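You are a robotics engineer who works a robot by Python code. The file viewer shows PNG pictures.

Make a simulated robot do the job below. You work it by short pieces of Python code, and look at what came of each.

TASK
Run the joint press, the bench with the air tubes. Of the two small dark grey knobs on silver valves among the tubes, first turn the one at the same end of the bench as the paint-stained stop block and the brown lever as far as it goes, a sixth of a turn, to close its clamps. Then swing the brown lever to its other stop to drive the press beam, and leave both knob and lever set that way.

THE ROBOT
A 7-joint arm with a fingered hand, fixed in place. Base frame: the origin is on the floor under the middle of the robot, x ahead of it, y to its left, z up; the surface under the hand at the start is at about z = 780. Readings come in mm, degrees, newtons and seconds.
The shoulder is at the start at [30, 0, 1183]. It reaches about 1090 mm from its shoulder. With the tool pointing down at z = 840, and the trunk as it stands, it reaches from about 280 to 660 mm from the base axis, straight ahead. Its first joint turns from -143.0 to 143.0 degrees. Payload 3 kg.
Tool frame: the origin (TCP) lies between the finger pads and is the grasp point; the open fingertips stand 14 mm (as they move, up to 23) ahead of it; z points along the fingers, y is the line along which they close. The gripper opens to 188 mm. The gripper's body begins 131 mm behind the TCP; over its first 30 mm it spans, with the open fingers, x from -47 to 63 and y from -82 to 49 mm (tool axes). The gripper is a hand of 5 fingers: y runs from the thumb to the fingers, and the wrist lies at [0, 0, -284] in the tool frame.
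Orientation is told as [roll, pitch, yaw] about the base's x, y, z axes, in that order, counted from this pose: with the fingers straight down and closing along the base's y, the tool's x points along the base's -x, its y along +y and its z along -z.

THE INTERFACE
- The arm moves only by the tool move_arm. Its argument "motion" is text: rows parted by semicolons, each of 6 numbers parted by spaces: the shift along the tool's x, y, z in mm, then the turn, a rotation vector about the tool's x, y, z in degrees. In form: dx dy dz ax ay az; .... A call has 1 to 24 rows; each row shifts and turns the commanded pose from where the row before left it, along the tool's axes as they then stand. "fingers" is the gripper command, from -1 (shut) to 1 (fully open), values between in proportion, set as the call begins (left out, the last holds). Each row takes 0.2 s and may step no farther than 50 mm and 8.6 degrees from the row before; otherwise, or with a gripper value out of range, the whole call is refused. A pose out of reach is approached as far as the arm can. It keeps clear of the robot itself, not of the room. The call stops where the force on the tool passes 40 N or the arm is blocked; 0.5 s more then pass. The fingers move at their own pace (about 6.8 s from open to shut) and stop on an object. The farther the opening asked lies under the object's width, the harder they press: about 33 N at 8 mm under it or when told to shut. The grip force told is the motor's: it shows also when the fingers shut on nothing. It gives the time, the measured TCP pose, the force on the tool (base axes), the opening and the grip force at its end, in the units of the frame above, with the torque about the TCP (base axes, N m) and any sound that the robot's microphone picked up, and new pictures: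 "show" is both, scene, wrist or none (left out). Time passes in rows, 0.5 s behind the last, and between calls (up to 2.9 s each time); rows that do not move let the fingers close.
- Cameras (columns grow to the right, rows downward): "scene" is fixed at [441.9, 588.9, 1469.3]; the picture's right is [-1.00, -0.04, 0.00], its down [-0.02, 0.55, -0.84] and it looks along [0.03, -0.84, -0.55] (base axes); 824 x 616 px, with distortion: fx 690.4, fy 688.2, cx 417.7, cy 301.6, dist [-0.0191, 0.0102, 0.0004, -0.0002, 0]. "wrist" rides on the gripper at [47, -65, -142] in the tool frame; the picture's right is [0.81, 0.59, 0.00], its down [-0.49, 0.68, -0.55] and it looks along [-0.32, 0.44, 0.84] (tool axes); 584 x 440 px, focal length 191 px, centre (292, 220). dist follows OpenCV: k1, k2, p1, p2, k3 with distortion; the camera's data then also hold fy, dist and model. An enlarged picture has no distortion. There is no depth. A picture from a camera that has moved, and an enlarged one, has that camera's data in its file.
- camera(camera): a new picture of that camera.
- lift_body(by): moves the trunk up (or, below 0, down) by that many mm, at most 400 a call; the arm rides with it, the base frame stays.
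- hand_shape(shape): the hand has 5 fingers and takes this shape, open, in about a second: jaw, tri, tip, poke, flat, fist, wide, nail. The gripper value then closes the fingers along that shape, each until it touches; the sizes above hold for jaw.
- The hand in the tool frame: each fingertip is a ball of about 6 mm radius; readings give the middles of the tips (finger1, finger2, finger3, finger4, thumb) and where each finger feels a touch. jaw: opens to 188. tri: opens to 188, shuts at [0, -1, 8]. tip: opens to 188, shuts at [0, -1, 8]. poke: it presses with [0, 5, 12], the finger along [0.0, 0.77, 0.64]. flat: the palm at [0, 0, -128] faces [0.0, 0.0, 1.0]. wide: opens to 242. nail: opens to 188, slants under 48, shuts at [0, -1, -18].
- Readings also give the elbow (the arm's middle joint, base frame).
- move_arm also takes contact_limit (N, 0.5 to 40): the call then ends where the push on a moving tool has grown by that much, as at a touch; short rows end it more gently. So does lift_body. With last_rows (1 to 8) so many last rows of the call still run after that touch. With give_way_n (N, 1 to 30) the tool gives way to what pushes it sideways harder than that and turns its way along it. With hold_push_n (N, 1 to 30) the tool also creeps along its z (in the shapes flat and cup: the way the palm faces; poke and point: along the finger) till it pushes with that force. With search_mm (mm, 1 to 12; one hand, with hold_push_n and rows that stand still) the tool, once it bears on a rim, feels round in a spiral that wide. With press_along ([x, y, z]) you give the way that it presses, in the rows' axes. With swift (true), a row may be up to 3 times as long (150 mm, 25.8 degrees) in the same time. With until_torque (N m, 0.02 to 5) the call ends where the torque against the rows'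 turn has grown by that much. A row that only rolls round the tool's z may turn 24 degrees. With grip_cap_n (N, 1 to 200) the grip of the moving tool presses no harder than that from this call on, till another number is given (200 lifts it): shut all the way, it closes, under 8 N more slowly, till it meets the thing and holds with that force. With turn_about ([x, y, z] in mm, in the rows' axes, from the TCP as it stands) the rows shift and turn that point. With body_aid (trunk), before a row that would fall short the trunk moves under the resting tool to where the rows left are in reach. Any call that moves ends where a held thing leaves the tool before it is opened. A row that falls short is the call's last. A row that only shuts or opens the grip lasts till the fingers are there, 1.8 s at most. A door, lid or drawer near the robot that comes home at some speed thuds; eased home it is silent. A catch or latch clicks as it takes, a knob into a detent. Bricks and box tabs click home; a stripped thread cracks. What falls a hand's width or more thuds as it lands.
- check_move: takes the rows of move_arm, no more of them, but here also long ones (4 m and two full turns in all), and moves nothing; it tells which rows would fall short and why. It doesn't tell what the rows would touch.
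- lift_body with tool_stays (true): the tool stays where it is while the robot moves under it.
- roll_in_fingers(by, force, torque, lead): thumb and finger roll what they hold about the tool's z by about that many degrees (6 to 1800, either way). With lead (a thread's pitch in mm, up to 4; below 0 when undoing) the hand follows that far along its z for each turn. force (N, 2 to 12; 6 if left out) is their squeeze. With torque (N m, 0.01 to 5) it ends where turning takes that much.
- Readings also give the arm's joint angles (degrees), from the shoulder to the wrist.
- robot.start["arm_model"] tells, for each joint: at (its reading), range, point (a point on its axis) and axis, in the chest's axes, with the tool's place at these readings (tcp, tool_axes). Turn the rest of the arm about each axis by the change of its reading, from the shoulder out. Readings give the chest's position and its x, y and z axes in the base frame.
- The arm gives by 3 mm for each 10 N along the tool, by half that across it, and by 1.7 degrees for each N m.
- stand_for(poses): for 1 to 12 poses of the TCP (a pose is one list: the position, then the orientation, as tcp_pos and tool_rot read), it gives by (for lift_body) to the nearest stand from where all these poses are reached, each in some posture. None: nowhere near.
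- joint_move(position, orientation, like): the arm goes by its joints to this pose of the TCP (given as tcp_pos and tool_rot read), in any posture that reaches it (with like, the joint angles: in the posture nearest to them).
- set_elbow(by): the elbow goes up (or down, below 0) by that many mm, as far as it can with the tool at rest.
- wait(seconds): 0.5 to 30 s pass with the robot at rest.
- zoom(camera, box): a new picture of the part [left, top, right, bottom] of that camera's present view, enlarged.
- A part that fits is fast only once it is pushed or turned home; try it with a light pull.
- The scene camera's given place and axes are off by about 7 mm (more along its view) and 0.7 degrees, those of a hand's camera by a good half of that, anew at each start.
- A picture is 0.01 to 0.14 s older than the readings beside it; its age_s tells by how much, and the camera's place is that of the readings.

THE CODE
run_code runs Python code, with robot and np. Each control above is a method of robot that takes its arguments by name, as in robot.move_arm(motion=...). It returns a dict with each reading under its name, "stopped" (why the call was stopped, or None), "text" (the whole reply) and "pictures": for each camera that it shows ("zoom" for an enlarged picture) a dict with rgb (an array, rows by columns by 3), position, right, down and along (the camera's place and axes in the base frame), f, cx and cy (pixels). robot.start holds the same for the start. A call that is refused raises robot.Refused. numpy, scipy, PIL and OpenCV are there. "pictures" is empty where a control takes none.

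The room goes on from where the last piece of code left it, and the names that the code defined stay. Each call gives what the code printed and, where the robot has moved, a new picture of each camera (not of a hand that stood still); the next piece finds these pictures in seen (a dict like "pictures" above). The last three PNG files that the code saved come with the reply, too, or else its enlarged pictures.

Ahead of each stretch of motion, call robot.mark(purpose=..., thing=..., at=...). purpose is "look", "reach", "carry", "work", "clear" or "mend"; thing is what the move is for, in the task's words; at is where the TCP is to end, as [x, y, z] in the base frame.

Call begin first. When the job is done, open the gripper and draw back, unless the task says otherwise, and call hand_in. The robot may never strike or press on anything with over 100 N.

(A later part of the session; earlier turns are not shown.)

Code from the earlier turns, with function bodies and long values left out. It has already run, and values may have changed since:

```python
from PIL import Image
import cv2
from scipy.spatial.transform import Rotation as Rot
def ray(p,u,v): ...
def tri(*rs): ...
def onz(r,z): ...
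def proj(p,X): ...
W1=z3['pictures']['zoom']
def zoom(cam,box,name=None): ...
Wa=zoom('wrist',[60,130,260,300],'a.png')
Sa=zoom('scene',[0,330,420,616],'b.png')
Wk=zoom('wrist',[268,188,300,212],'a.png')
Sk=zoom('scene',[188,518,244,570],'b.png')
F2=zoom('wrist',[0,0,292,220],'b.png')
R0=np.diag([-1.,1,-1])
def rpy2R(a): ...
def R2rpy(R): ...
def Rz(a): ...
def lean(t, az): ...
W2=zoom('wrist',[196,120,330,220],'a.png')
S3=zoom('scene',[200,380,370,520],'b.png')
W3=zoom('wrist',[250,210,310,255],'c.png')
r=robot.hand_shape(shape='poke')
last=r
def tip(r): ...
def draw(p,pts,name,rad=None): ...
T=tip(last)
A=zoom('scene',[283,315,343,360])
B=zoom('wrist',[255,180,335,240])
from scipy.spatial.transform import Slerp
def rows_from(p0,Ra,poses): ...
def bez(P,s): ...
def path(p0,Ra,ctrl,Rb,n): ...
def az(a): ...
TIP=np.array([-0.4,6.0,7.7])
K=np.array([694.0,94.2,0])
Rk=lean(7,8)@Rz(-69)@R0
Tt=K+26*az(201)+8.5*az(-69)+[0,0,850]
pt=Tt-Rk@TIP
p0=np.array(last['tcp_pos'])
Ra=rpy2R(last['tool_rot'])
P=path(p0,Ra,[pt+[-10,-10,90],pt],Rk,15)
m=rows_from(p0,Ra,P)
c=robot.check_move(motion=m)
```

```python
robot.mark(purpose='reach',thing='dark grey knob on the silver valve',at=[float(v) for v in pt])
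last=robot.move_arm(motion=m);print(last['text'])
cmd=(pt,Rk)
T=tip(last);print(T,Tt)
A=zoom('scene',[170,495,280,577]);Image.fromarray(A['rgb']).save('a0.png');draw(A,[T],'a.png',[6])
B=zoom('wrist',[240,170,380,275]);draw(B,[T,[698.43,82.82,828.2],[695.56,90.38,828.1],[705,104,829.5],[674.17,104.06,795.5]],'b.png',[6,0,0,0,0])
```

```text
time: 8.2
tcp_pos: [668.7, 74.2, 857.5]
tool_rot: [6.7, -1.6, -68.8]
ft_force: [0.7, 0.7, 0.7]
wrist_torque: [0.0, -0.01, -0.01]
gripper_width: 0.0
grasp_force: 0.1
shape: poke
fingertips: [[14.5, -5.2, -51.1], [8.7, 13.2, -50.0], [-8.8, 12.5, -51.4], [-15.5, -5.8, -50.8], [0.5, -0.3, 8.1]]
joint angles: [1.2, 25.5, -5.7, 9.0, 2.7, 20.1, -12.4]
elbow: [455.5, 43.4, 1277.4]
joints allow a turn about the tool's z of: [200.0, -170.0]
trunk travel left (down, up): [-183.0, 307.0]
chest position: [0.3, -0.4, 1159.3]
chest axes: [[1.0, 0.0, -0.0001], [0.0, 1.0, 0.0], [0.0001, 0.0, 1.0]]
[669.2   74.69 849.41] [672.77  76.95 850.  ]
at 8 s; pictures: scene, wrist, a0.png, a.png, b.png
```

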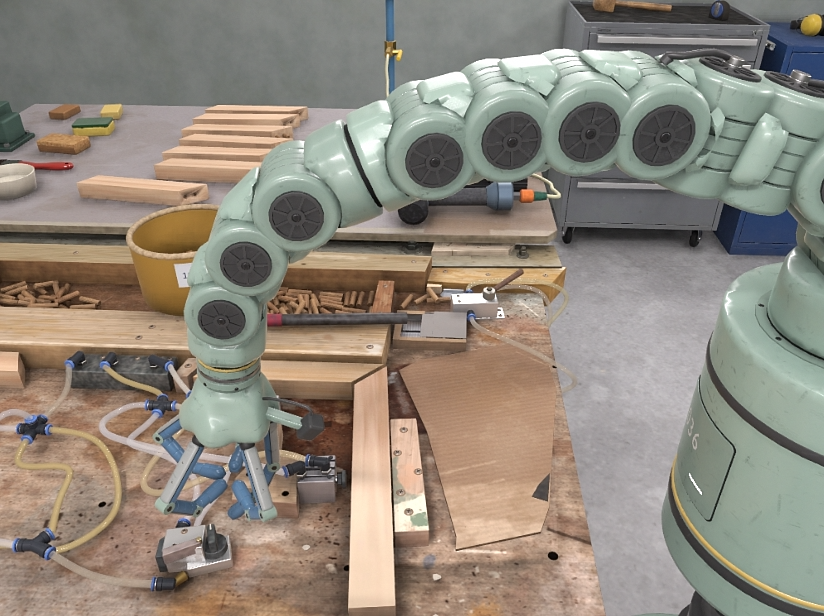

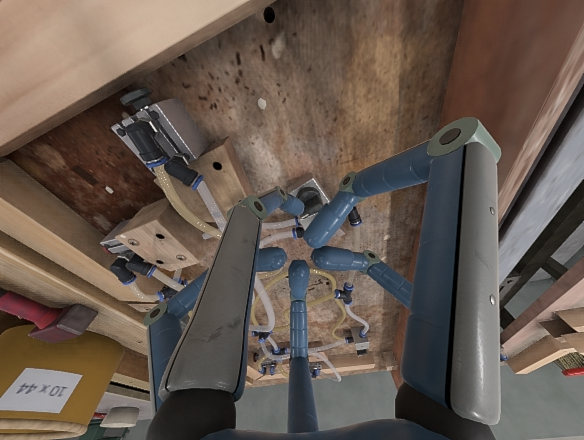

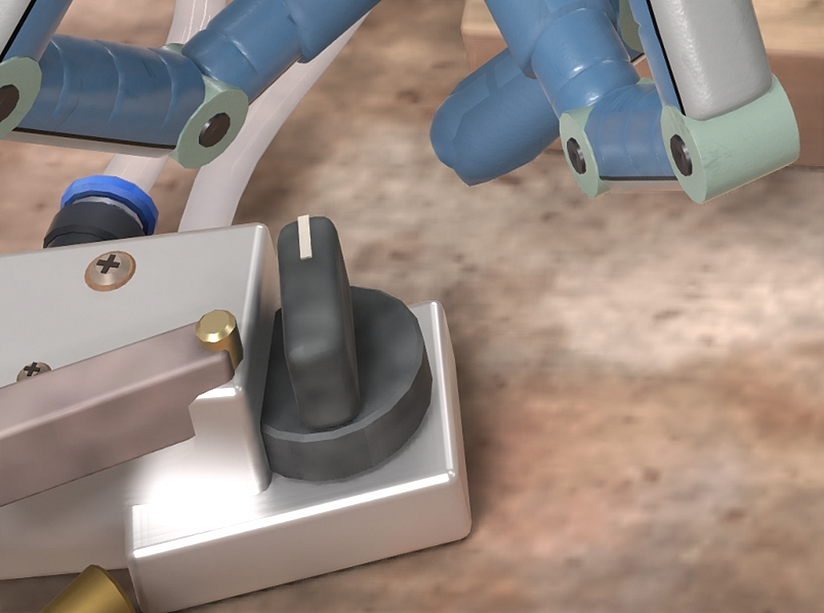

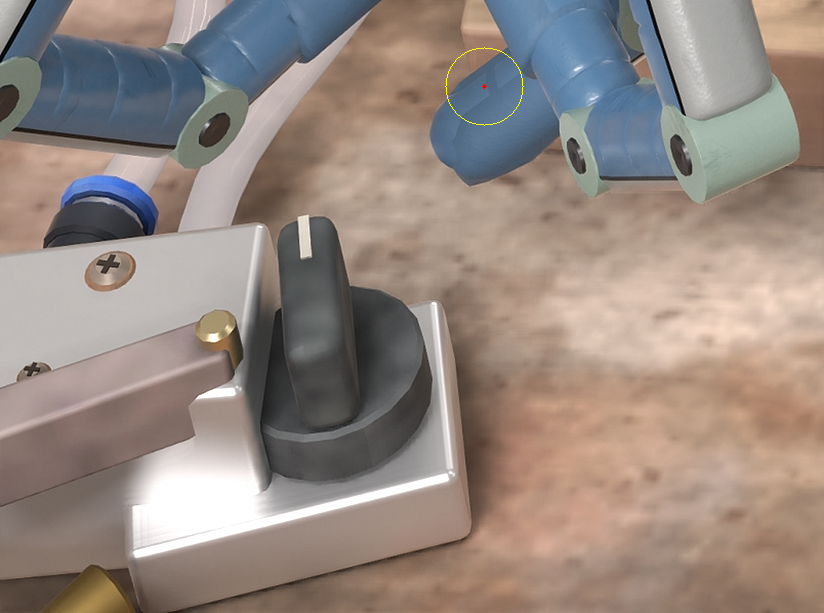

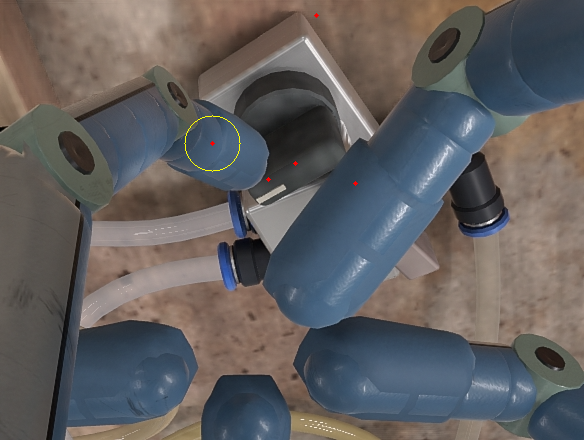

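```python
A2,B2=A,B
W4=zoom('wrist',[90,80,290,230],'a.png')
W5=zoom('wrist',[270,168,350,228],'b.png')
W6=zoom('wrist',[300,290,400,365],'c.png')
r=robot.camera(camera='wrist');print(r['text'])
print({a:b for a,b in W5.items() if a!='rgb'})
```

```text
taken
{'position': array([573.9,  93.9, 989. ]), 'right': array([0.25, 0.97, 0.05]), 'down': array([ 0.74, -0.22,  0.64]), 'along': array([ 0.62, -0.13, -0.77]), 'f': 1396.2, 'cx': 160.6, 'cy': 380.6, 'age_s': 0.04}
at 8 s; pictures: a.png, b.png, c.png
```

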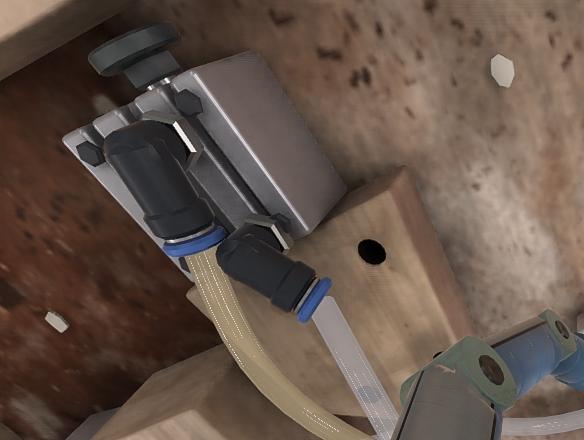

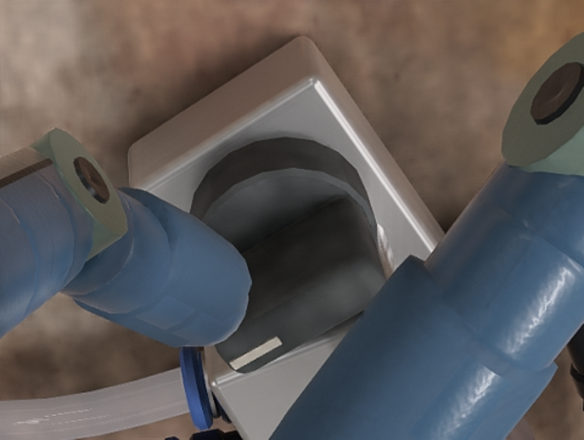

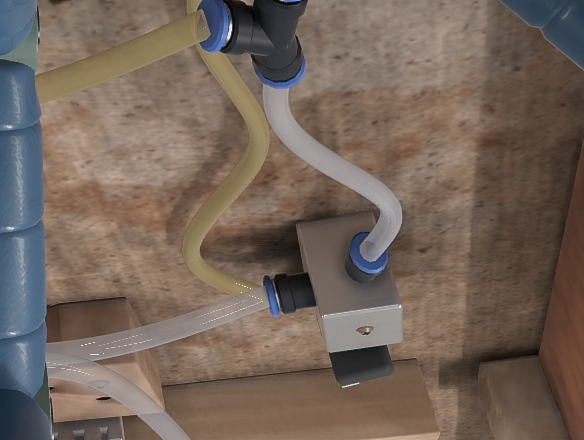

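```python
from scipy.optimize import least_squares
obs={
'mark out':[('s',Sk,346,70),('w',Wk,243,290),('w',W3,279,184),('w',W5,232,365)],
'mark in':[('s',Sk,349,135),('w',Wk,287,312),('w',W3,311,200),('w',W5,281,341)],
'blk far':[('s',Sk,279,88),('w',Wk,188,277),('w',W3,236,168),('w',W5,214,382)],
'brass':[('s',Sk,207,240),('w',Wk,291,404),('w',W3,314,265)],
'c1':[('s',Sk,579,477),('w',Wk,442,212),('w',W3,428,113),('w',W5,315,80)],
'c2':[('s',Sk,553,208),('w',Wk,279,116),('w',W3,307,44)],
'screw':[('s',Sk,38,147),('w',Wk,129,389),('w',W3,194,248)],
'blk near':[('s',Sk,243,345),('w',Wk,322,384)],
'h1':[('s',S3,248,503),('w',W2,324,341),('w',W1,251,25)],
'h2':[('s',S3,257,410),('w',W2,264,291)],
'h3':[('s',S3,413,495),('w',W4,371.5,251.5)],
'sp1':[('s',S3,511,212),('w',W2,402,46),('w',W4,57,321),('w',F2,497,217)],
'sp2':[('s',Sa,601,471),('w',W2,524,302.5),('w',W4,502,71)],
'bs1':[('s',S3,339,146),('w',W2,114,133),('w',Wa,494,21)],
'bs2':[('s',S3,195,212),('w',W2,109,257),('w',Wa,489,80)],
}
def corr(p,kind,x):
    q=dict(p);M=np.array([p['right'],p['down'],p['along']]).T
    o=x[:6] if kind=='s' else x[6:12]
    q['position']=p['position']+M@o[:3]
    M2=M@Rot.from_rotvec(o[3:],degrees=True).as_matrix()
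    q['right'],q['down'],q['along']=M2.T
    return q
known=[('s',A2,T,474,133,2.0),('w',W5,T,200,296,2.0)]
def fit(obs,known):
    names=list(obs)
    X0=np.concatenate([np.zeros(12)]+[tri(*[ray(p,u,v) for _,p,u,v in obs[n]])[0] for n in names])
    def res(x):
        r=list(x[:12]/np.array([5,5,8,.5,.5,.5,3,3,4,.35,.35,.35]))
        for i,n in enumerate(names):
            X=x[12+3*i:15+3*i]
            for k,p,u,v in obs[n]:
                q=corr(p,k,x);z=(X-q['position'])@q['along']
                r+=list((proj(q,X)-[u,v])*z/q['f']/0.5)
        for k,p,X,u,v,s in known:
            q=corr(p,k,x);z=(X-q['position'])@q['along']
            r+=list((proj(q,X)-[u,v])*z/q['f']/s)
        return np.array(r)
    s=least_squares(res,X0)
    return s.x[:12],{n:s.x[12+3*i:15+3*i] for i,n in enumerate(names)},s.cost
for kn in ([],known):
    cx,PT,cost=fit(obs,kn);print(cx,cost)
    for n in PT: print(' ',n,PT[n])
    print('tip seen',tri(ray(corr(A2,'s',cx),474,133),ray(corr(W5,'w',cx),200,296)),T)
```

```text
[  3.19  -8.26  -9.53   0.26   0.82   1.55 -22.54  -4.24   0.61   0.17
   1.84   2.54] 8314.620264010613
  mark out [694.97  67.44 834.38]
  mark in [692.55  75.05 834.27]
  blk far [703.65  63.38 826.21]
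  brass [703.07  89.35 836.95]
  c1 [671.12  90.4  802.93]
  c2 [681.79  60.32 804.7 ]
  screw [724.56  73.59 830.24]
  blk near [698.76  95.48 829.09]
  h1 [668.69  10.29 819.41]
  h2 [673.87 -25.48 818.74]
  h3 [620.5    5.81 816.85]
  sp1 [601.31 -96.9  825.79]
  sp2 [591.24  61.19 787.62]
  bs1 [ 662.73 -106.46  849.22]
  bs2 [699.4  -77.06 848.93]
tip seen (array([666.45,  64.03, 849.1 ]), [0.8, 0.8]) [669.2   74.69 849.41]
[  1.14  -6.24 -15.81   0.25   1.09   1.79 -20.42  -6.3    1.31  -0.06
   1.56   2.77] 8336.925914997677
  mark out [695.96  68.58 831.47]
  mark in [693.57  76.26 831.34]
  blk far [704.68  64.45 823.28]
  brass [704.23  90.6  833.95]
  c1 [672.17  91.88 799.74]
  c2 [682.68  61.52 801.49]
  screw [725.77  74.62 827.24]
  blk near [700.01  96.76 826.  ]
  h1 [669.12  11.2  816.26]
  h2 [674.04 -24.85 815.57]
  h3 [620.7    6.68 813.3 ]
  sp1 [600.5  -96.23 823.02]
  sp2 [591.48  62.92 784.14]
  bs1 [ 662.2  -106.23  846.36]
  bs2 [699.34 -76.9  846.03]
tip seen (array([667.19,  65.44, 846.37]), [0.8, 0.8]) [669.2   74.69 849.41]
at 8 s; pictures: none, as the robot has not moved
```

```python
obs['sp1']=[o for o in obs['sp1'] if o[1] is not W2]
for kn in ([],known):
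    cx,PT,cost=fit(obs,kn);print(cx,cost)
    for n in PT: print(' ',n,PT[n],tri(*[ray(corr(p,k,cx),u,v) for k,p,u,v in obs[n]])[1])
    print('tip seen',tri(ray(corr(A2,'s',cx),474,133),ray(corr(W5,'w',cx),200,296)),T)
def circ(p,uvs,z):
    pts=np.array([onz(ray(p,*uv),z) for uv in uvs])
    A=np.c_[2*pts[:,:2],np.ones(len(pts))];s=np.linalg.lstsq(A,(pts[:,:2]**2).sum(1),rcond=None)[0]
    return s[:2],round(np.sqrt(s[2]+s[0]**2+s[1]**2),2)
for z in (806,808,810,812,814):
    print(z,circ(corr(Sk,'s',cx),[(282,405),(335,418),(390,415),(445,398),(495,358),(528,305),(530,255),(505,210),(460,185),(425,181)],z),
      circ(corr(W5,'w',cx),[(203,220),(215,200),(237,182),(265,171),(295,168),(322,173),(346,183),(365,203),(375,225)],z))
```

```text
[ 2.4  -4.16 -7.15  0.31  0.07 -0.23 -6.11 -3.61 -1.84  0.33  0.07  0.58] 11.400148722374835
  mark out [698.37  74.31 826.47] [0.1, 0.4, 0.2, 0.2]
  mark in [695.62  82.03 826.42] [0.1, 0.2, 0.3, 0.3]
  blk far [707.58  70.04 817.91] [0.1, 0.3, 0.2, 0.2]
  brass [705.3   95.71 827.49] [0.0, 0.2, 0.2]
  c1 [673.73  96.09 793.72] [0.1, 0.4, 0.4, 0.1]
  c2 [684.93  64.67 793.95] [0.1, 0.3, 0.4]
  screw [728.12  80.13 820.24] [0.3, 0.0, 0.3]
  blk near [702.36  99.91 817.44] [0.1, 0.1]
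  h1 [672.65  13.85 808.35] [0.2, 0.1, 0.2]
  h2 [678.44 -21.04 808.31] [0.0, 0.0]
  h3 [625.85   8.83 808.16] [0.2, 0.2]
  sp1 [ 625.79 -137.11  779.86] [0.2, 0.4, 0.6]
  sp2 [592.07  65.24 779.64] [0.4, 0.2, 0.2]
  bs1 [ 670.33 -106.71  834.89] [0.0, 0.2, 0.2]
  bs2 [707.75 -75.1  835.22] [0.2, 0.2, 0.1]
tip seen (array([668.33,  75.05, 848.48]), [0.4, 0.4]) [669.2   74.69 849.41]
[ 2.02 -4.7  -7.21  0.33  0.09 -0.21 -5.98 -2.78 -2.56  0.34  0.05  0.59] 11.636023556758168
  mark out [698.37  74.32 827.71] [0.1, 0.4, 0.2, 0.2]
  mark in [695.62  82.04 827.66] [0.1, 0.2, 0.3, 0.3]
  blk far [707.57  70.05 819.16] [0.1, 0.3, 0.2, 0.2]
  brass [705.31  95.71 828.73] [0.0, 0.2, 0.2]
  c1 [673.76  96.09 794.98] [0.1, 0.4, 0.4, 0.1]
  c2 [684.94  64.7  795.22] [0.1, 0.3, 0.4]
  screw [728.11  80.12 821.49] [0.3, 0.0, 0.3]
  blk near [702.38  99.9  818.69] [0.1, 0.1]
  h1 [672.65  13.92 809.6 ] [0.2, 0.1, 0.2]
  h2 [678.42 -20.94 809.57] [0.0, 0.0]
  h3 [625.9    8.93 809.41] [0.2, 0.2]
  sp1 [ 625.79 -136.97  781.06] [0.2, 0.4, 0.6]
  sp2 [592.16  65.31 780.91] [0.4, 0.2, 0.2]
  bs1 [ 670.29 -106.56  836.11] [0.0, 0.2, 0.2]
  bs2 [707.69 -74.98 836.45] [0.2, 0.2, 0.1]
tip seen (array([668.37,  75.06, 849.67]), [0.4, 0.4]) [669.2   74.69 849.41]
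806 (array([694.69,  84.52]), np.float64(14.19)) (array([694.9 ,  85.61]), np.float64(14.34))
808 (array([693.93,  86.03]), np.float64(14.15)) (array([693.52,  85.65]), np.float64(14.18))
810 (array([693.17,  87.54]), np.float64(14.1)) (array([692.14,  85.69]), np.float64(14.03))
812 (array([692.41,  89.06]), np.float64(14.06)) (array([690.76,  85.72]), np.float64(13.87))
814 (array([691.65,  90.57]), np.float64(14.02)) (array([689.38,  85.76]), np.float64(13.71))
at 8 s; pictures: none, as the robot has not moved
```

```python
K=np.array([694.0,85.7,0]);A0=-70.4
TIP=np.array([0.5,-0.3,8.1])
def cur(): return np.array(last['tcp_pos']),rpy2R(last['tool_rot'])
def kpose(th,a,n,z,yawk=0.5):
    R_=lean(7,8)@Rz(-69+th*yawk)@R0
    return K+n*az(A0-90+th)+a*az(A0+th)+[0,0,z]-R_@TIP,R_
p0,Ra=cur()
q,Q=kpose(0,8.5,16,823)
robot.mark(purpose='reach',thing='dark grey knob on the silver valve',at=[float(v) for v in q])
last=robot.move_arm(motion=rows_from(p0,Ra,path(p0,Ra,[kpose(0,8.5,24,825)[0],q],Q,6)),contact_limit=6)
print(last['stopped'],last['ft_force'],tip(last),q+Q@TIP)
if not last['stopped']:
    p0,Ra=cur()
    P=[kpose(0,8.5,n,823) for n in (14,12.5,11)]+[kpose(t,8.5,11,823) for t in (5,10,15,20,25,30)]
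    robot.mark(purpose='work',thing='dark grey knob on the silver valve',at=[float(v) for v in P[-1][0]])
    last=robot.move_arm(motion=rows_from(p0,Ra,P),contact_limit=8)
    print(last['text'],tip(last))
A=zoom('scene',[170,495,280,577],'a.png')
B=zoom('wrist',[250,160,350,235],'b.png')
```

```text
None [-0.7, 1.1, 1.4] [678.61  73.04 822.51] [681.78  72.33 823.  ]
time: 11.7
tcp_pos: [686.9, 76.1, 834.1]
tool_rot: [7.5, -2.6, -68.0]
ft_force: [-2.0, 2.9, 2.5]
wrist_torque: [-0.31, -0.06, -0.07]
gripper_width: 0.0
grasp_force: 0.1
shape: poke
fingertips: [[14.5, -5.2, -51.1], [8.7, 13.2, -50.0], [-8.8, 12.5, -51.4], [-15.6, -4.3, -51.3], [-0.4, -1.4, 8.5]]
touch: [-, -, -, [-55.4, -16.1, -41.0], -]
joint angles: [1.1, 27.8, -5.6, 6.5, 0.4, 20.9, -12.2]
elbow: [464.2, 43.6, 1248.8]
joints allow a turn about the tool's z of: [200.0, -160.0]
trunk travel left (down, up): [-183.0, 307.0]
chest position: [-0.2, -0.1, 1159.3]
chest axes: [[1.0, 0.0, 0.0003], [0.0, 1.0, -0.0002], [-0.0003, 0.0002, 1.0]]
stopped in row 6: the force on the tool changed by as much as was asked; the commanded pose now lies on the row's line, as far along as the tool got [686.94  75.26 825.52]
at 12 s; pictures: scene, wrist, a.png, b.png
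```

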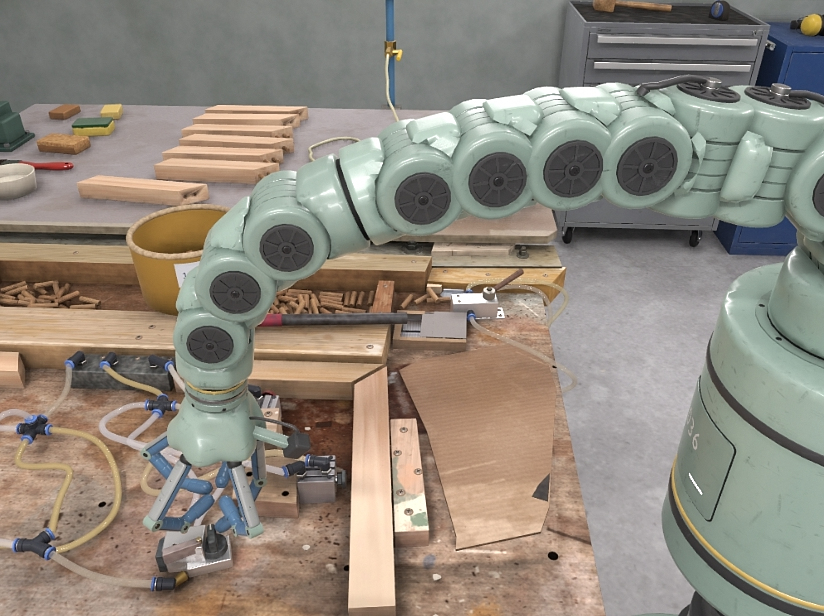

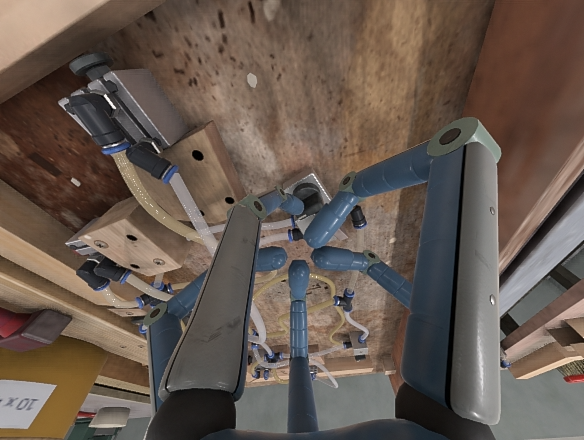

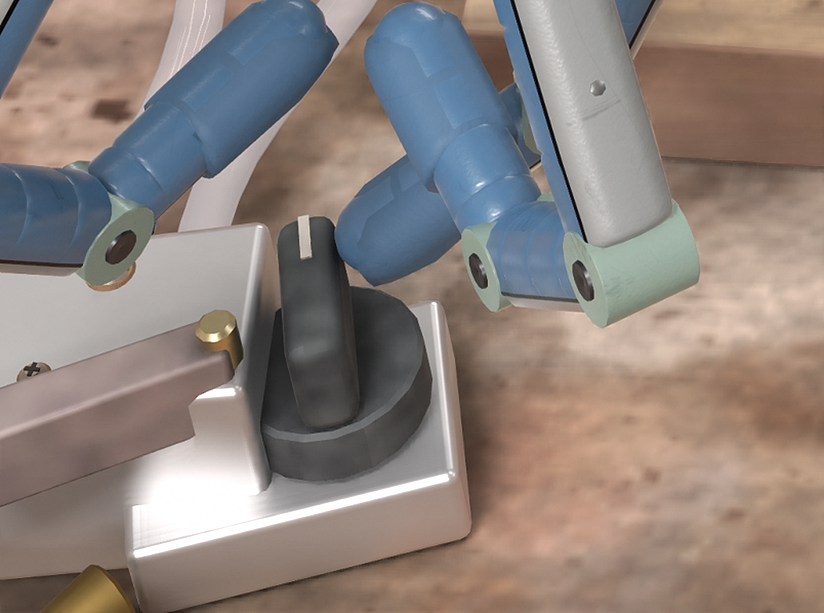

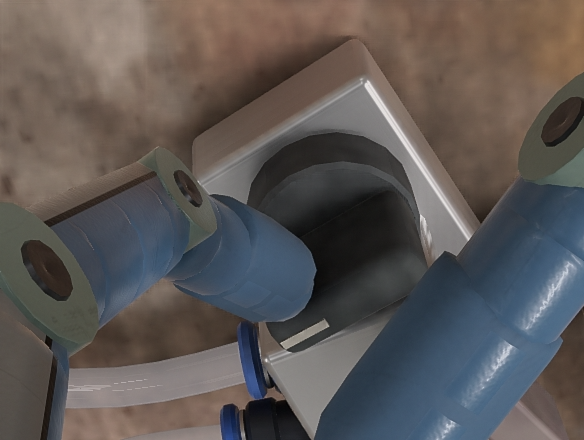

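```python
from scipy.interpolate import splprep,splev
p0,Ra=cur();print('touch at',p0+Ra@np.array([-55.4,-16.1,-41.0]))
def dens(uv,n=300):
    tck,_=splprep(np.array(uv,float).T,s=0);return np.array(splev(np.linspace(0,1,n),tck)).T
Sac=corr(Sa,'s',cx);W1c=corr(W1,'w',cx);W2c=corr(W2,'w',cx)
wh=dens([(555,323),(500,310),(450,300),(400,293),(350,286),(300,276),(255,266),(220,253),(203,236)])
ye=dens([(600,298),(570,289),(540,286),(500,294),(460,311),(420,330),(370,352),(320,366),(290,360),(284,340)])
TUBE=[]
for nm,cur_,lst in [('white',wh,[(W2c,370,305),(W2c,350,340),(W1c,290,0),(W1c,250,60),(W1c,215,110),(W1c,175,160),(W1c,130,205),(W1c,80,240),(W1c,0,285)]),('yellow',ye,[(W2c,360,235),(W2c,335,260),(W2c,310,290),(W1c,203,0),(W1c,185,60),(W1c,160,120),(W1c,125,175),(W1c,80,210),(W1c,0,228)])]:
    L=[]
    for p,u,v in lst:
        b=min([tri(ray(Sac,*s),ray(p,u,v)) for s in cur_],key=lambda t:t[1][0]);print(nm,b);L.append(b[0])
    TUBE.append(np.array(L))
A=zoom('scene',[120,420,320,570],'a.png')
B=zoom('wrist',[130,170,330,320],'b.png')
```

```text
touch at [687.21  18.42 875.12]
white (array([634.43,   2.15, 842.71]), [0.0, 0.0])
white (array([647.6 ,   6.5 , 851.77]), [0.1, 0.1])
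white (array([646.03,   5.01, 849.53]), [0.1, 0.1])
white (array([665.09,   9.86, 860.65]), [0.0, 0.0])
white (array([681.53,  13.78, 869.13]), [0.1, 0.1])
white (array([699.68,  17.19, 876.19]), [0.1, 0.1])
white (array([719.18,  19.1 , 880.96]), [0.1, 0.1])
white (array([739.15,  18.32, 883.03]), [0.1, 0.1])
white (array([769.65,  14.4 , 885.4 ]), [0.1, 0.1])
yellow (array([618.95, -23.49, 843.55]), [0.2, 0.2])
yellow (array([632.25, -22.38, 847.59]), [0.1, 0.1])
yellow (array([647.21, -19.28, 849.97]), [0.1, 0.1])
yellow (array([667.78, -11.02, 849.51]), [0.0, 0.0])
yellow (array([685.39,   0.74, 848.65]), [0.0, 0.0])
yellow (array([707.33,  12.78, 843.97]), [0.0, 0.0])
yellow (array([733.66,  23.07, 836.11]), [0.1, 0.1])
yellow (array([760.92,  26.9 , 825.18]), [0.0, 0.0])
yellow (array([795.  ,  17.79, 814.57]), [0.1, 0.1])
at 12 s; pictures: a.png, b.png
```

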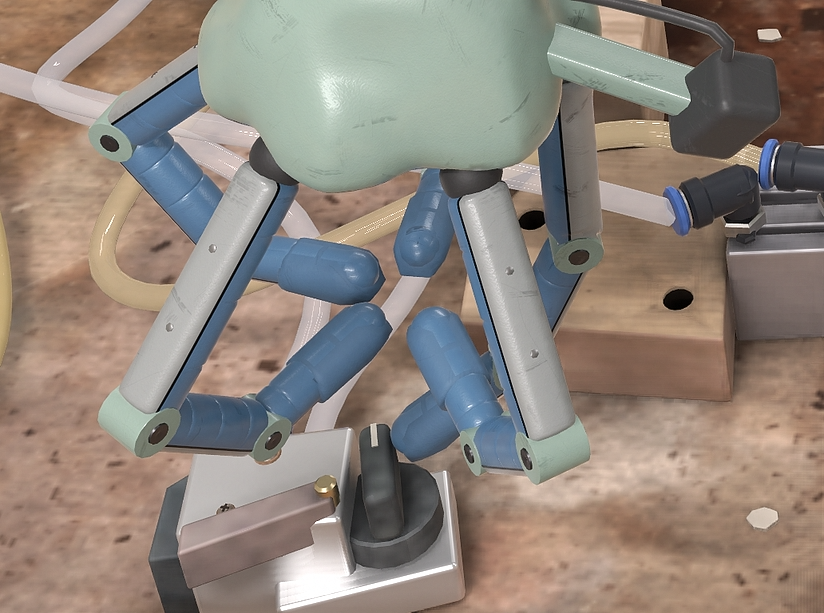

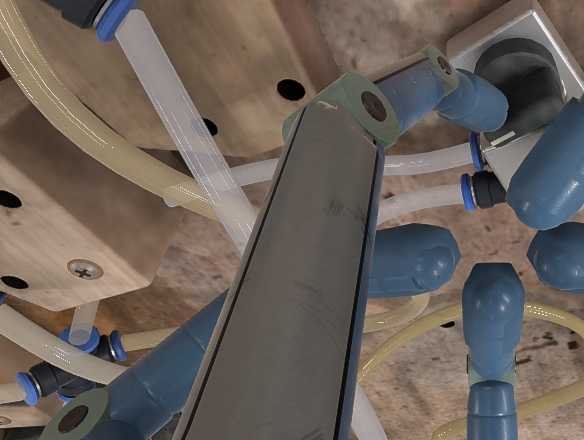

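```python
def seg(P,n=8): 
    P=np.array(P,float);return np.concatenate([np.linspace(a,b,n) for a,b in zip(P[:-1],P[1:])])
HAND=[seg([[0,-12,-2],[0,-25,-13],[0,-45,-46],[0,-38,-135]])]
for a in (-18,54,126,198):
    HAND.append(seg([r_*az(a)+[0,0,z] for r_,z in [(15,-51),(48,-45),(85,-57),(38,-135)]]))
HAND=np.concatenate(HAND)
TB=np.concatenate([seg(t) for t in TUBE])
def clear(p,R):
    H=p+HAND@R.T
    d=np.linalg.norm(H[:,None]-TB[None],axis=2)
    return round(d.min()-11,1),round(H[24:,2].min()-8)
print('now',clear(*cur()))
for t,a in [(15,-45),(20,-55),(25,-60),(25,-70)]:
  for y0 in (-69,-85):
    out=[]
    for th in (0,30,60,-0.01,-30,-60):
        e=1 if th>=0 else -1
        R_=lean(t,a)@Rz(y0+th*0.4)@R0
        q=K+10*az(A0-90+th)+e*8.5*az(A0+th)+[0,0,823]-R_@TIP
        out.append(clear(q,R_))
    print(t,a,y0,out, lean(t,a)@Rz(y0)@R0@np.array([0,.77,.64]))
```

```text
now (np.float64(0.4), 867)
15 -45 -69 [(np.float64(11.7), 854), (np.float64(6.7), 854), (np.float64(6.6), 855), (np.float64(21.1), 854), (np.float64(26.6), 855), (np.float64(32.0), 856)] [ 0.83  0.17 -0.54]
15 -45 -85 [(np.float64(16.8), 855), (np.float64(9.2), 854), (np.float64(6.0), 854), (np.float64(27.9), 855), (np.float64(30.5), 856), (np.float64(24.0), 858)] [ 0.87 -0.04 -0.49]
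20 -55 -69 [(np.float64(19.3), 847), (np.float64(14.4), 848), (np.float64(14.7), 851), (np.float64(29.9), 847), (np.float64(35.4), 848), (np.float64(40.7), 849)] [ 0.84  0.11 -0.54]
20 -55 -85 [(np.float64(24.0), 848), (np.float64(16.6), 847), (np.float64(13.6), 848), (np.float64(36.1), 848), (np.float64(40.2), 850), (np.float64(34.1), 852)] [ 0.88 -0.09 -0.47]
25 -60 -69 [(np.float64(26.2), 839), (np.float64(21.6), 841), (np.float64(22.3), 844), (np.float64(38.1), 839), (np.float64(43.5), 838), (np.float64(48.5), 840)] [ 0.85  0.05 -0.53]
25 -60 -85 [(np.float64(30.5), 839), (np.float64(23.5), 838), (np.float64(20.9), 840), (np.float64(43.6), 839), (np.float64(49.0), 840), (np.float64(43.4), 843)] [ 0.89 -0.14 -0.44]
25 -70 -69 [(np.float64(27.2), 840), (np.float64(22.5), 843), (np.float64(23.5), 843), (np.float64(39.3), 840), (np.float64(45.6), 839), (np.float64(50.8), 838)] [ 0.81  0.02 -0.59]
25 -70 -85 [(np.float64(32.0), 838), (np.float64(24.7), 840), (np.float64(22.2), 842), (np.float64(45.2), 838), (np.float64(49.4), 839), (np.float64(44.3), 841)] [ 0.85 -0.17 -0.5 ]
at 12 s; pictures: none, as the robot has not moved
```

```python
def kpose(th,a,n,z,yawk=0.25):
    R_=lean(20,-55)@Rz(-69+th*yawk)@R0
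    return K+n*az(A0-90+th)+a*az(A0+th)+[0,0,z]-R_@TIP,R_
def kco(X,th=0):
    d=X-K;return dict(a=round(d@az(A0+th),1),n=round(d@az(A0-90+th),1),z=round(X[2],1))
p0,Ra=cur()
q,Q=kpose(0,8.5,13.5,825)
m=rows_from(p0,Ra,path(p0,Ra,[q],Q,6))
c=robot.check_move(motion=m);print(c['text'])
if 'every row is in reach' in c['text']:
    robot.mark(purpose='mend',thing='dark grey knob on the silver valve',at=[float(v) for v in q])
    last=robot.move_arm(motion=m,contact_limit=12)
    print(last['text'],kco(tip(last)),R2rpy(Q))
    A=zoom('scene',[170,495,280,577],'a.png')
    B=zoom('wrist',[250,160,350,235],'b.png')
```

```text
every row is in reach
fingertips at the last pose, as now bent (base frame): [[663.0, 99.0, 874.0], [682.0, 100.0, 877.0], [688.0, 84.0, 883.0], [673.0, 72.0, 884.0], [683.0, 71.0, 824.0]]
time: 13.4
tcp_pos: [683.3, 73.7, 832.7]
tool_rot: [5.0, -18.6, -69.7]
ft_force: [0.9, 0.0, 0.3]
wrist_torque: [0.0, 0.02, 0.02]
gripper_width: 0.0
grasp_force: 0.1
shape: poke
fingertips: [[14.5, -5.2, -51.1], [8.7, 13.2, -50.0], [-8.8, 12.5, -51.4], [-15.6, -4.3, -51.3], [-0.3, -0.1, 8.4]]
joint angles: [-4.8, 28.2, -8.0, 6.9, -19.2, 21.3, 7.4]
elbow: [454.0, 110.1, 1237.7]
joints allow a turn about the tool's z of: [180.0, -180.0]
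trunk travel left (down, up): [-183.0, 307.0]
chest position: [0.2, -0.4, 1159.3]
chest axes: [[1.0, 0.0, -0.0001], [0.0, 1.0, 0.0], [0.0001, 0.0, 1.0]] {'a': np.float64(10.7), 'n': np.float64(13.4), 'z': np.float64(824.9)} [  5.03 -19.38 -69.86]
at 13 s; pictures: scene, wrist, a.png, b.png
```

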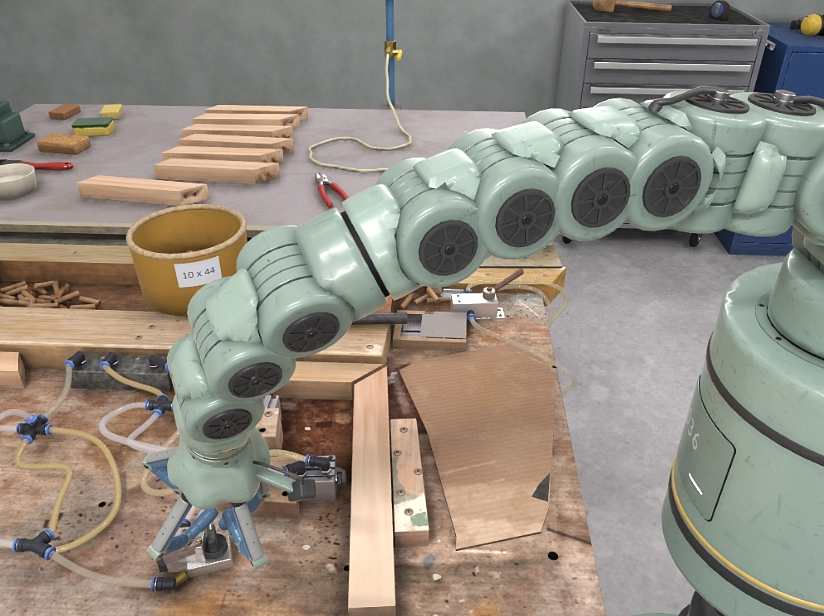

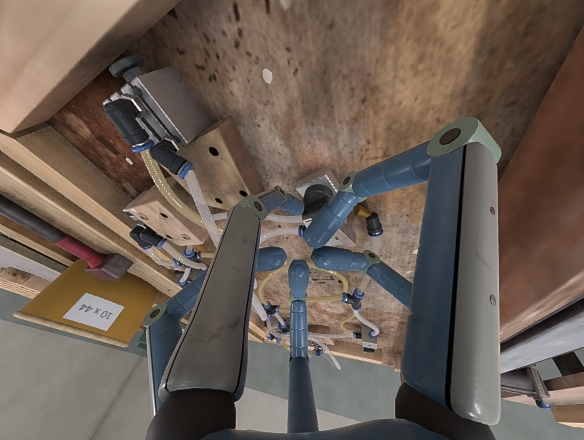

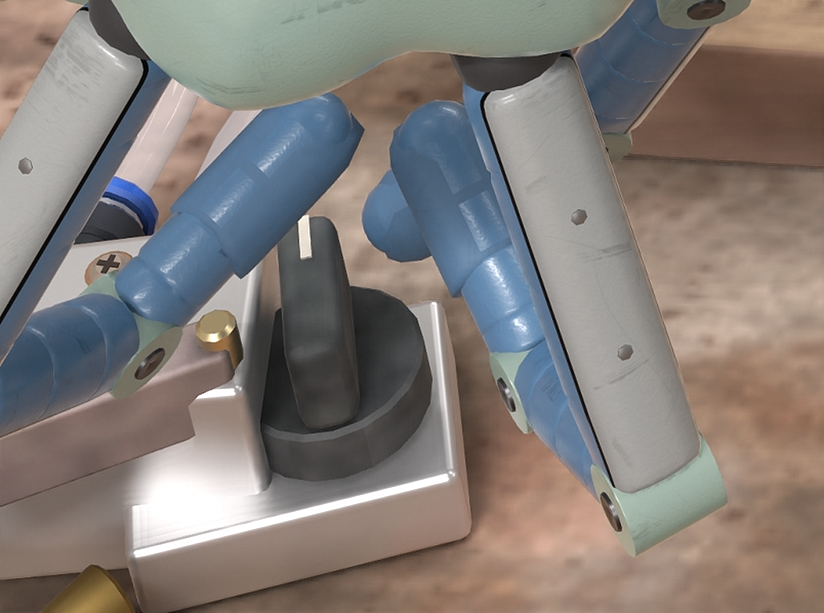

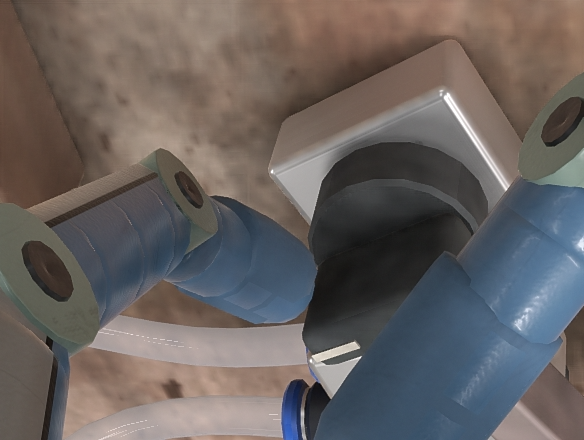

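```python
TIP=np.array([-0.3,-0.1,8.4])
p0,Ra=cur()
P=[kpose(0,8.5,n,823) for n in (12.5,10.5)]+[kpose(t,8.5,10.3,823) for t in (5,10,15,20,25,30)]
robot.mark(purpose='work',thing='dark grey knob on the silver valve',at=[float(v) for v in P[-1][0]])
last=robot.move_arm(motion=rows_from(p0,Ra,P),contact_limit=9)
print(last['text'],kco(tip(last)))
A=zoom('scene',[170,495,280,577],'a.png')
B=zoom('wrist',[250,160,350,235],'b.png')
```

```text
time: 15.5
tcp_pos: [690.1, 75.0, 829.0]
tool_rot: [2.1, -20.0, -61.9]
ft_force: [-4.1, -0.1, 0.6]
wrist_torque: [-0.01, 0.02, -0.01]
gripper_width: 0.0
grasp_force: 0.1
shape: poke
fingertips: [[14.5, -5.2, -51.1], [8.7, 13.2, -50.0], [-8.8, 12.5, -51.4], [-15.6, -4.3, -51.3], [-0.9, -2.9, 8.1]]
touch: [-, -, -, -, [-1.4, 2.5, 9.1]]
joint angles: [-4.0, 29.5, -8.7, 4.9, -20.5, 22.9, 0.0]
elbow: [454.6, 111.6, 1219.5]
joints allow a turn about the tool's z of: [190.0, -170.0]
trunk travel left (down, up): [-183.0, 307.0]
chest position: [-0.1, -0.4, 1159.3]
chest axes: [[1.0, 0.0, 0.0002], [0.0, 1.0, 0.0], [-0.0002, 0.0, 1.0]] {'a': np.float64(12.8), 'n': np.float64(9.3), 'z': np.float64(821.6)}
at 16 s; pictures: scene, wrist, a.png, b.png
```

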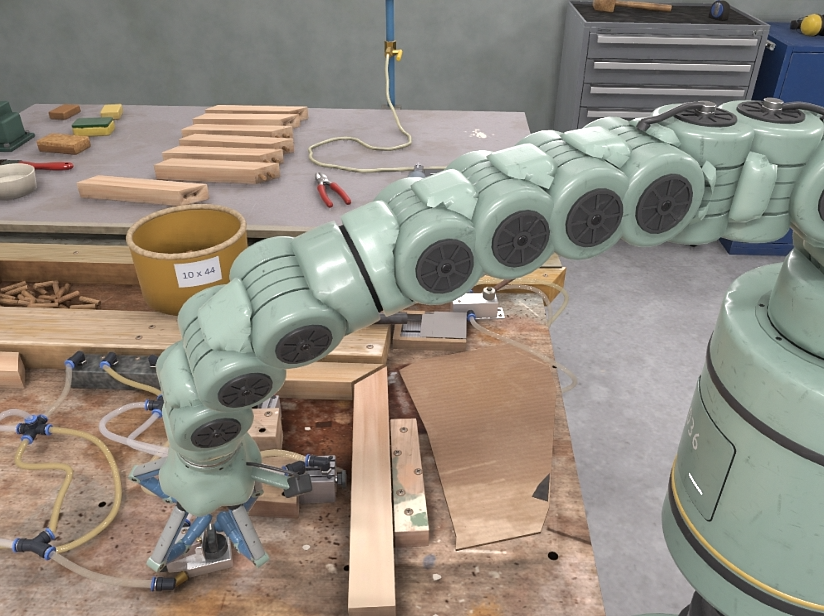

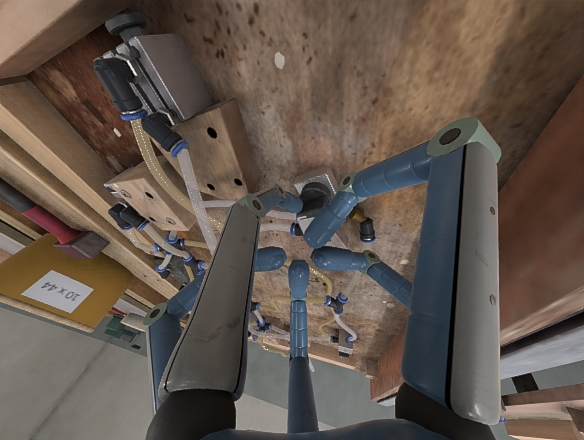

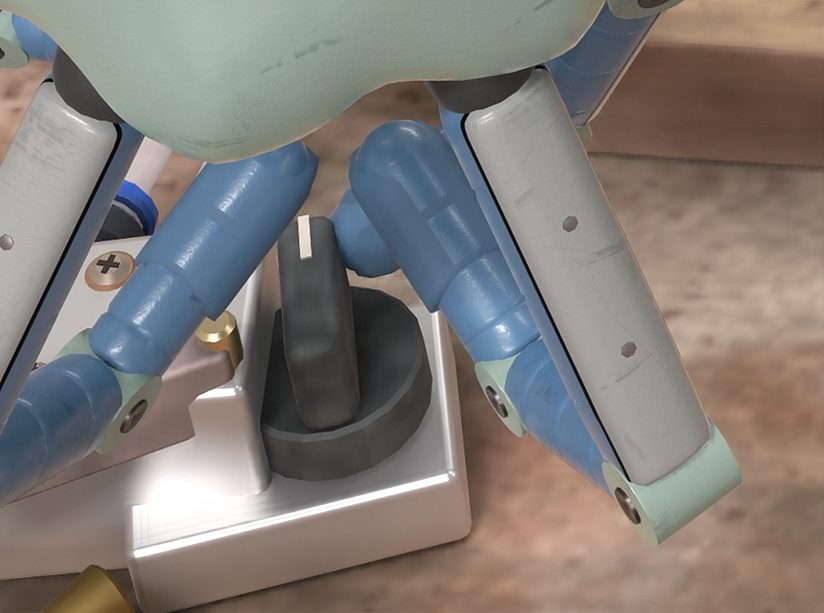

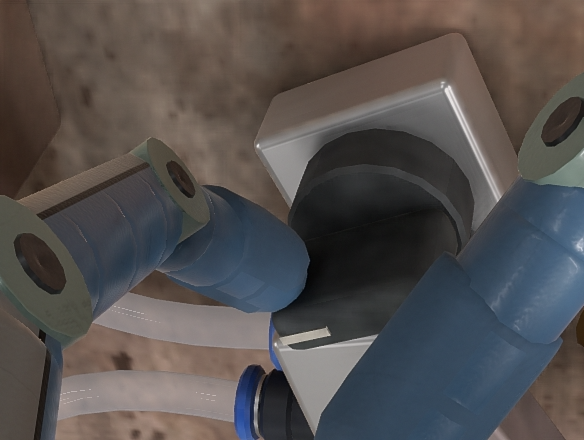

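```python
p0,Ra=cur()
d=az(A0+90)*6.5-az(A0)*1.5+[0,0,1]
P=[(p0+d*s,Ra) for s in np.linspace(0.2,1,5)]+[(p0+d,Ra)]*2
robot.mark(purpose='work',thing='dark grey knob on the silver valve',at=[float(v) for v in P[-1][0]])
last=robot.move_arm(motion=rows_from(p0,Ra,P),contact_limit=9)
print(last['text'],kco(tip(last)))
A=zoom('scene',[170,495,280,577],'a.png')
B=zoom('wrist',[250,160,350,235],'b.png')
```

```text
time: 17.4
tcp_pos: [692.2, 76.6, 830.3]
tool_rot: [1.6, -19.8, -61.9]
ft_force: [-11.7, -2.6, -0.5]
mean force: [-10.77, -1.88, 0.32]
wrist_torque: [-0.04, 0.15, -0.06]
gripper_width: 0.0
grasp_force: 0.1
shape: poke
fingertips: [[14.5, -5.2, -51.1], [8.7, 13.2, -50.0], [-8.8, 12.5, -51.4], [-15.6, -4.3, -51.3], [0.1, -3.0, 9.2]]
touch: [-, -, -, -, [0.1, -0.2, 8.8]]
joint angles: [-4.2, 30.2, -8.6, 3.7, -20.7, 24.0, -1.0]
elbow: [457.8, 114.7, 1216.3]
joints allow a turn about the tool's z of: [190.0, -170.0]
trunk travel left (down, up): [-183.0, 307.0]
chest position: [-1.5, -0.4, 1159.0]
chest axes: [[1.0, 0.0, 0.0007], [0.0, 1.0, 0.0001], [-0.0007, -0.0001, 1.0]] {'a': np.float64(11.4), 'n': np.float64(7.0), 'z': np.float64(821.5)}
at 17 s; pictures: scene, wrist, a.png, b.png
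```

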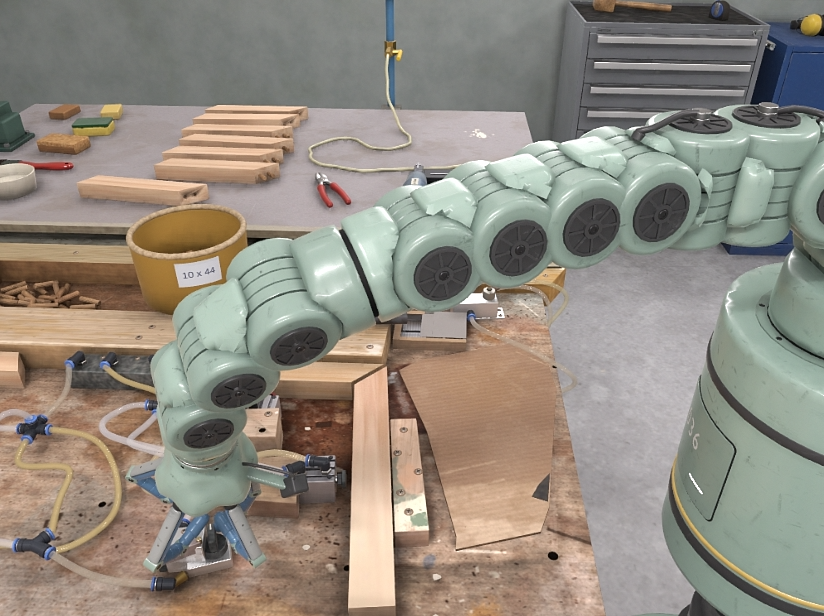

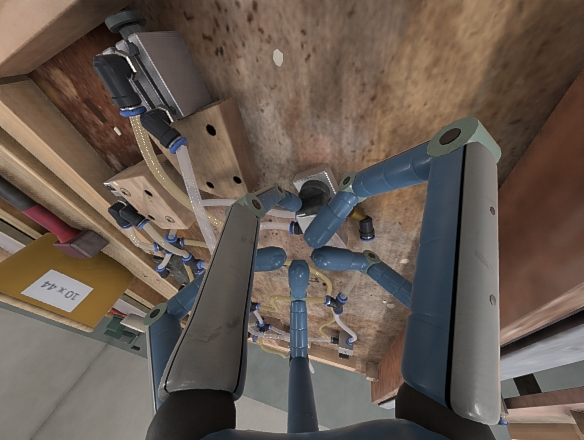

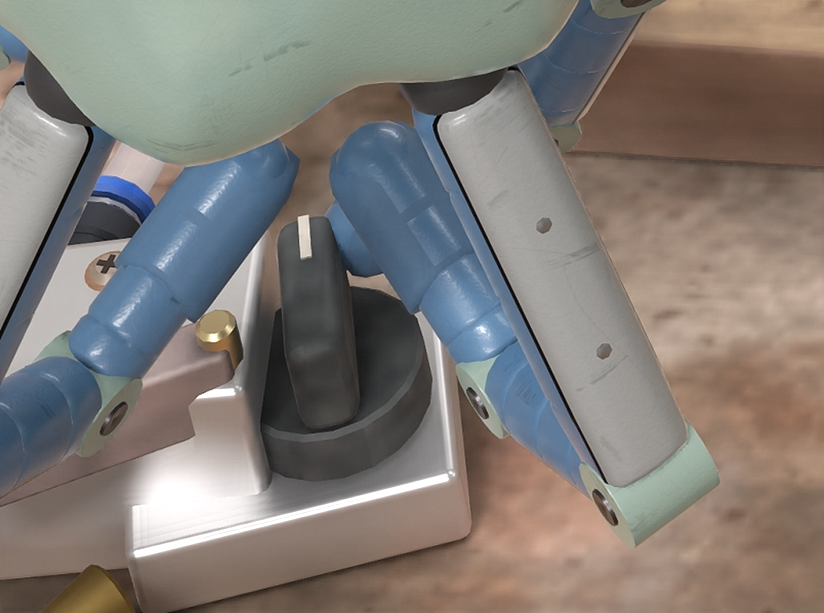

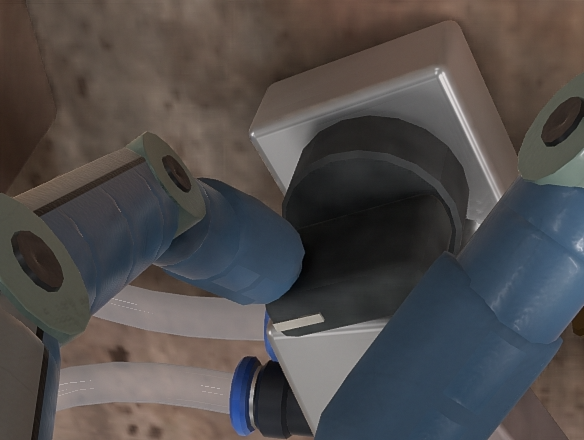

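```python
qc,Qc=kpose(30,8.5,10.3,823);qc=qc+d+0.5*az(A0)
q,Q=kpose(0,-9.5,13,822.5)
c1=kpose(0,11.5,20,823)[0];c2=kpose(0,-6,20,823)[0]
robot.mark(purpose='reach',thing='dark grey knob on the silver valve',at=[float(v) for v in q])
last=robot.move_arm(motion=rows_from(qc,Qc,path(qc,Qc,[c1,c1,c2,q],Q,8)))
print(last['text'],kco(tip(last)))
A=zoom('scene',[170,495,280,577],'a.png')
B=zoom('wrist',[240,160,340,235],'b.png')
```

```text
time: 19.5
tcp_pos: [675.0, 94.1, 829.4]
tool_rot: [4.9, -19.6, -69.8]
ft_force: [-0.6, -0.4, 0.1]
wrist_torque: [0.01, 0.02, 0.01]
gripper_width: 0.0
grasp_force: 0.1
shape: poke
fingertips: [[14.5, -5.2, -51.1], [8.7, 13.2, -50.0], [-8.8, 12.5, -51.4], [-15.6, -4.3, -51.3], [-0.1, 0.4, 8.9]]
joint angles: [-6.1, 28.3, -8.8, 6.8, -20.3, 21.7, 10.8]
elbow: [444.4, 124.5, 1230.6]
joints allow a turn about the tool's z of: [180.0, -180.0]
trunk travel left (down, up): [-183.0, 307.0]
chest position: [0.3, 0.5, 1159.3]
chest axes: [[1.0, 0.0, 0.0001], [0.0, 1.0, 0.0], [-0.0001, 0.0, 1.0]] {'a': np.float64(-11.2), 'n': np.float64(13.9), 'z': np.float64(821.1)}
at 20 s; pictures: scene, wrist, a.png, b.png
```

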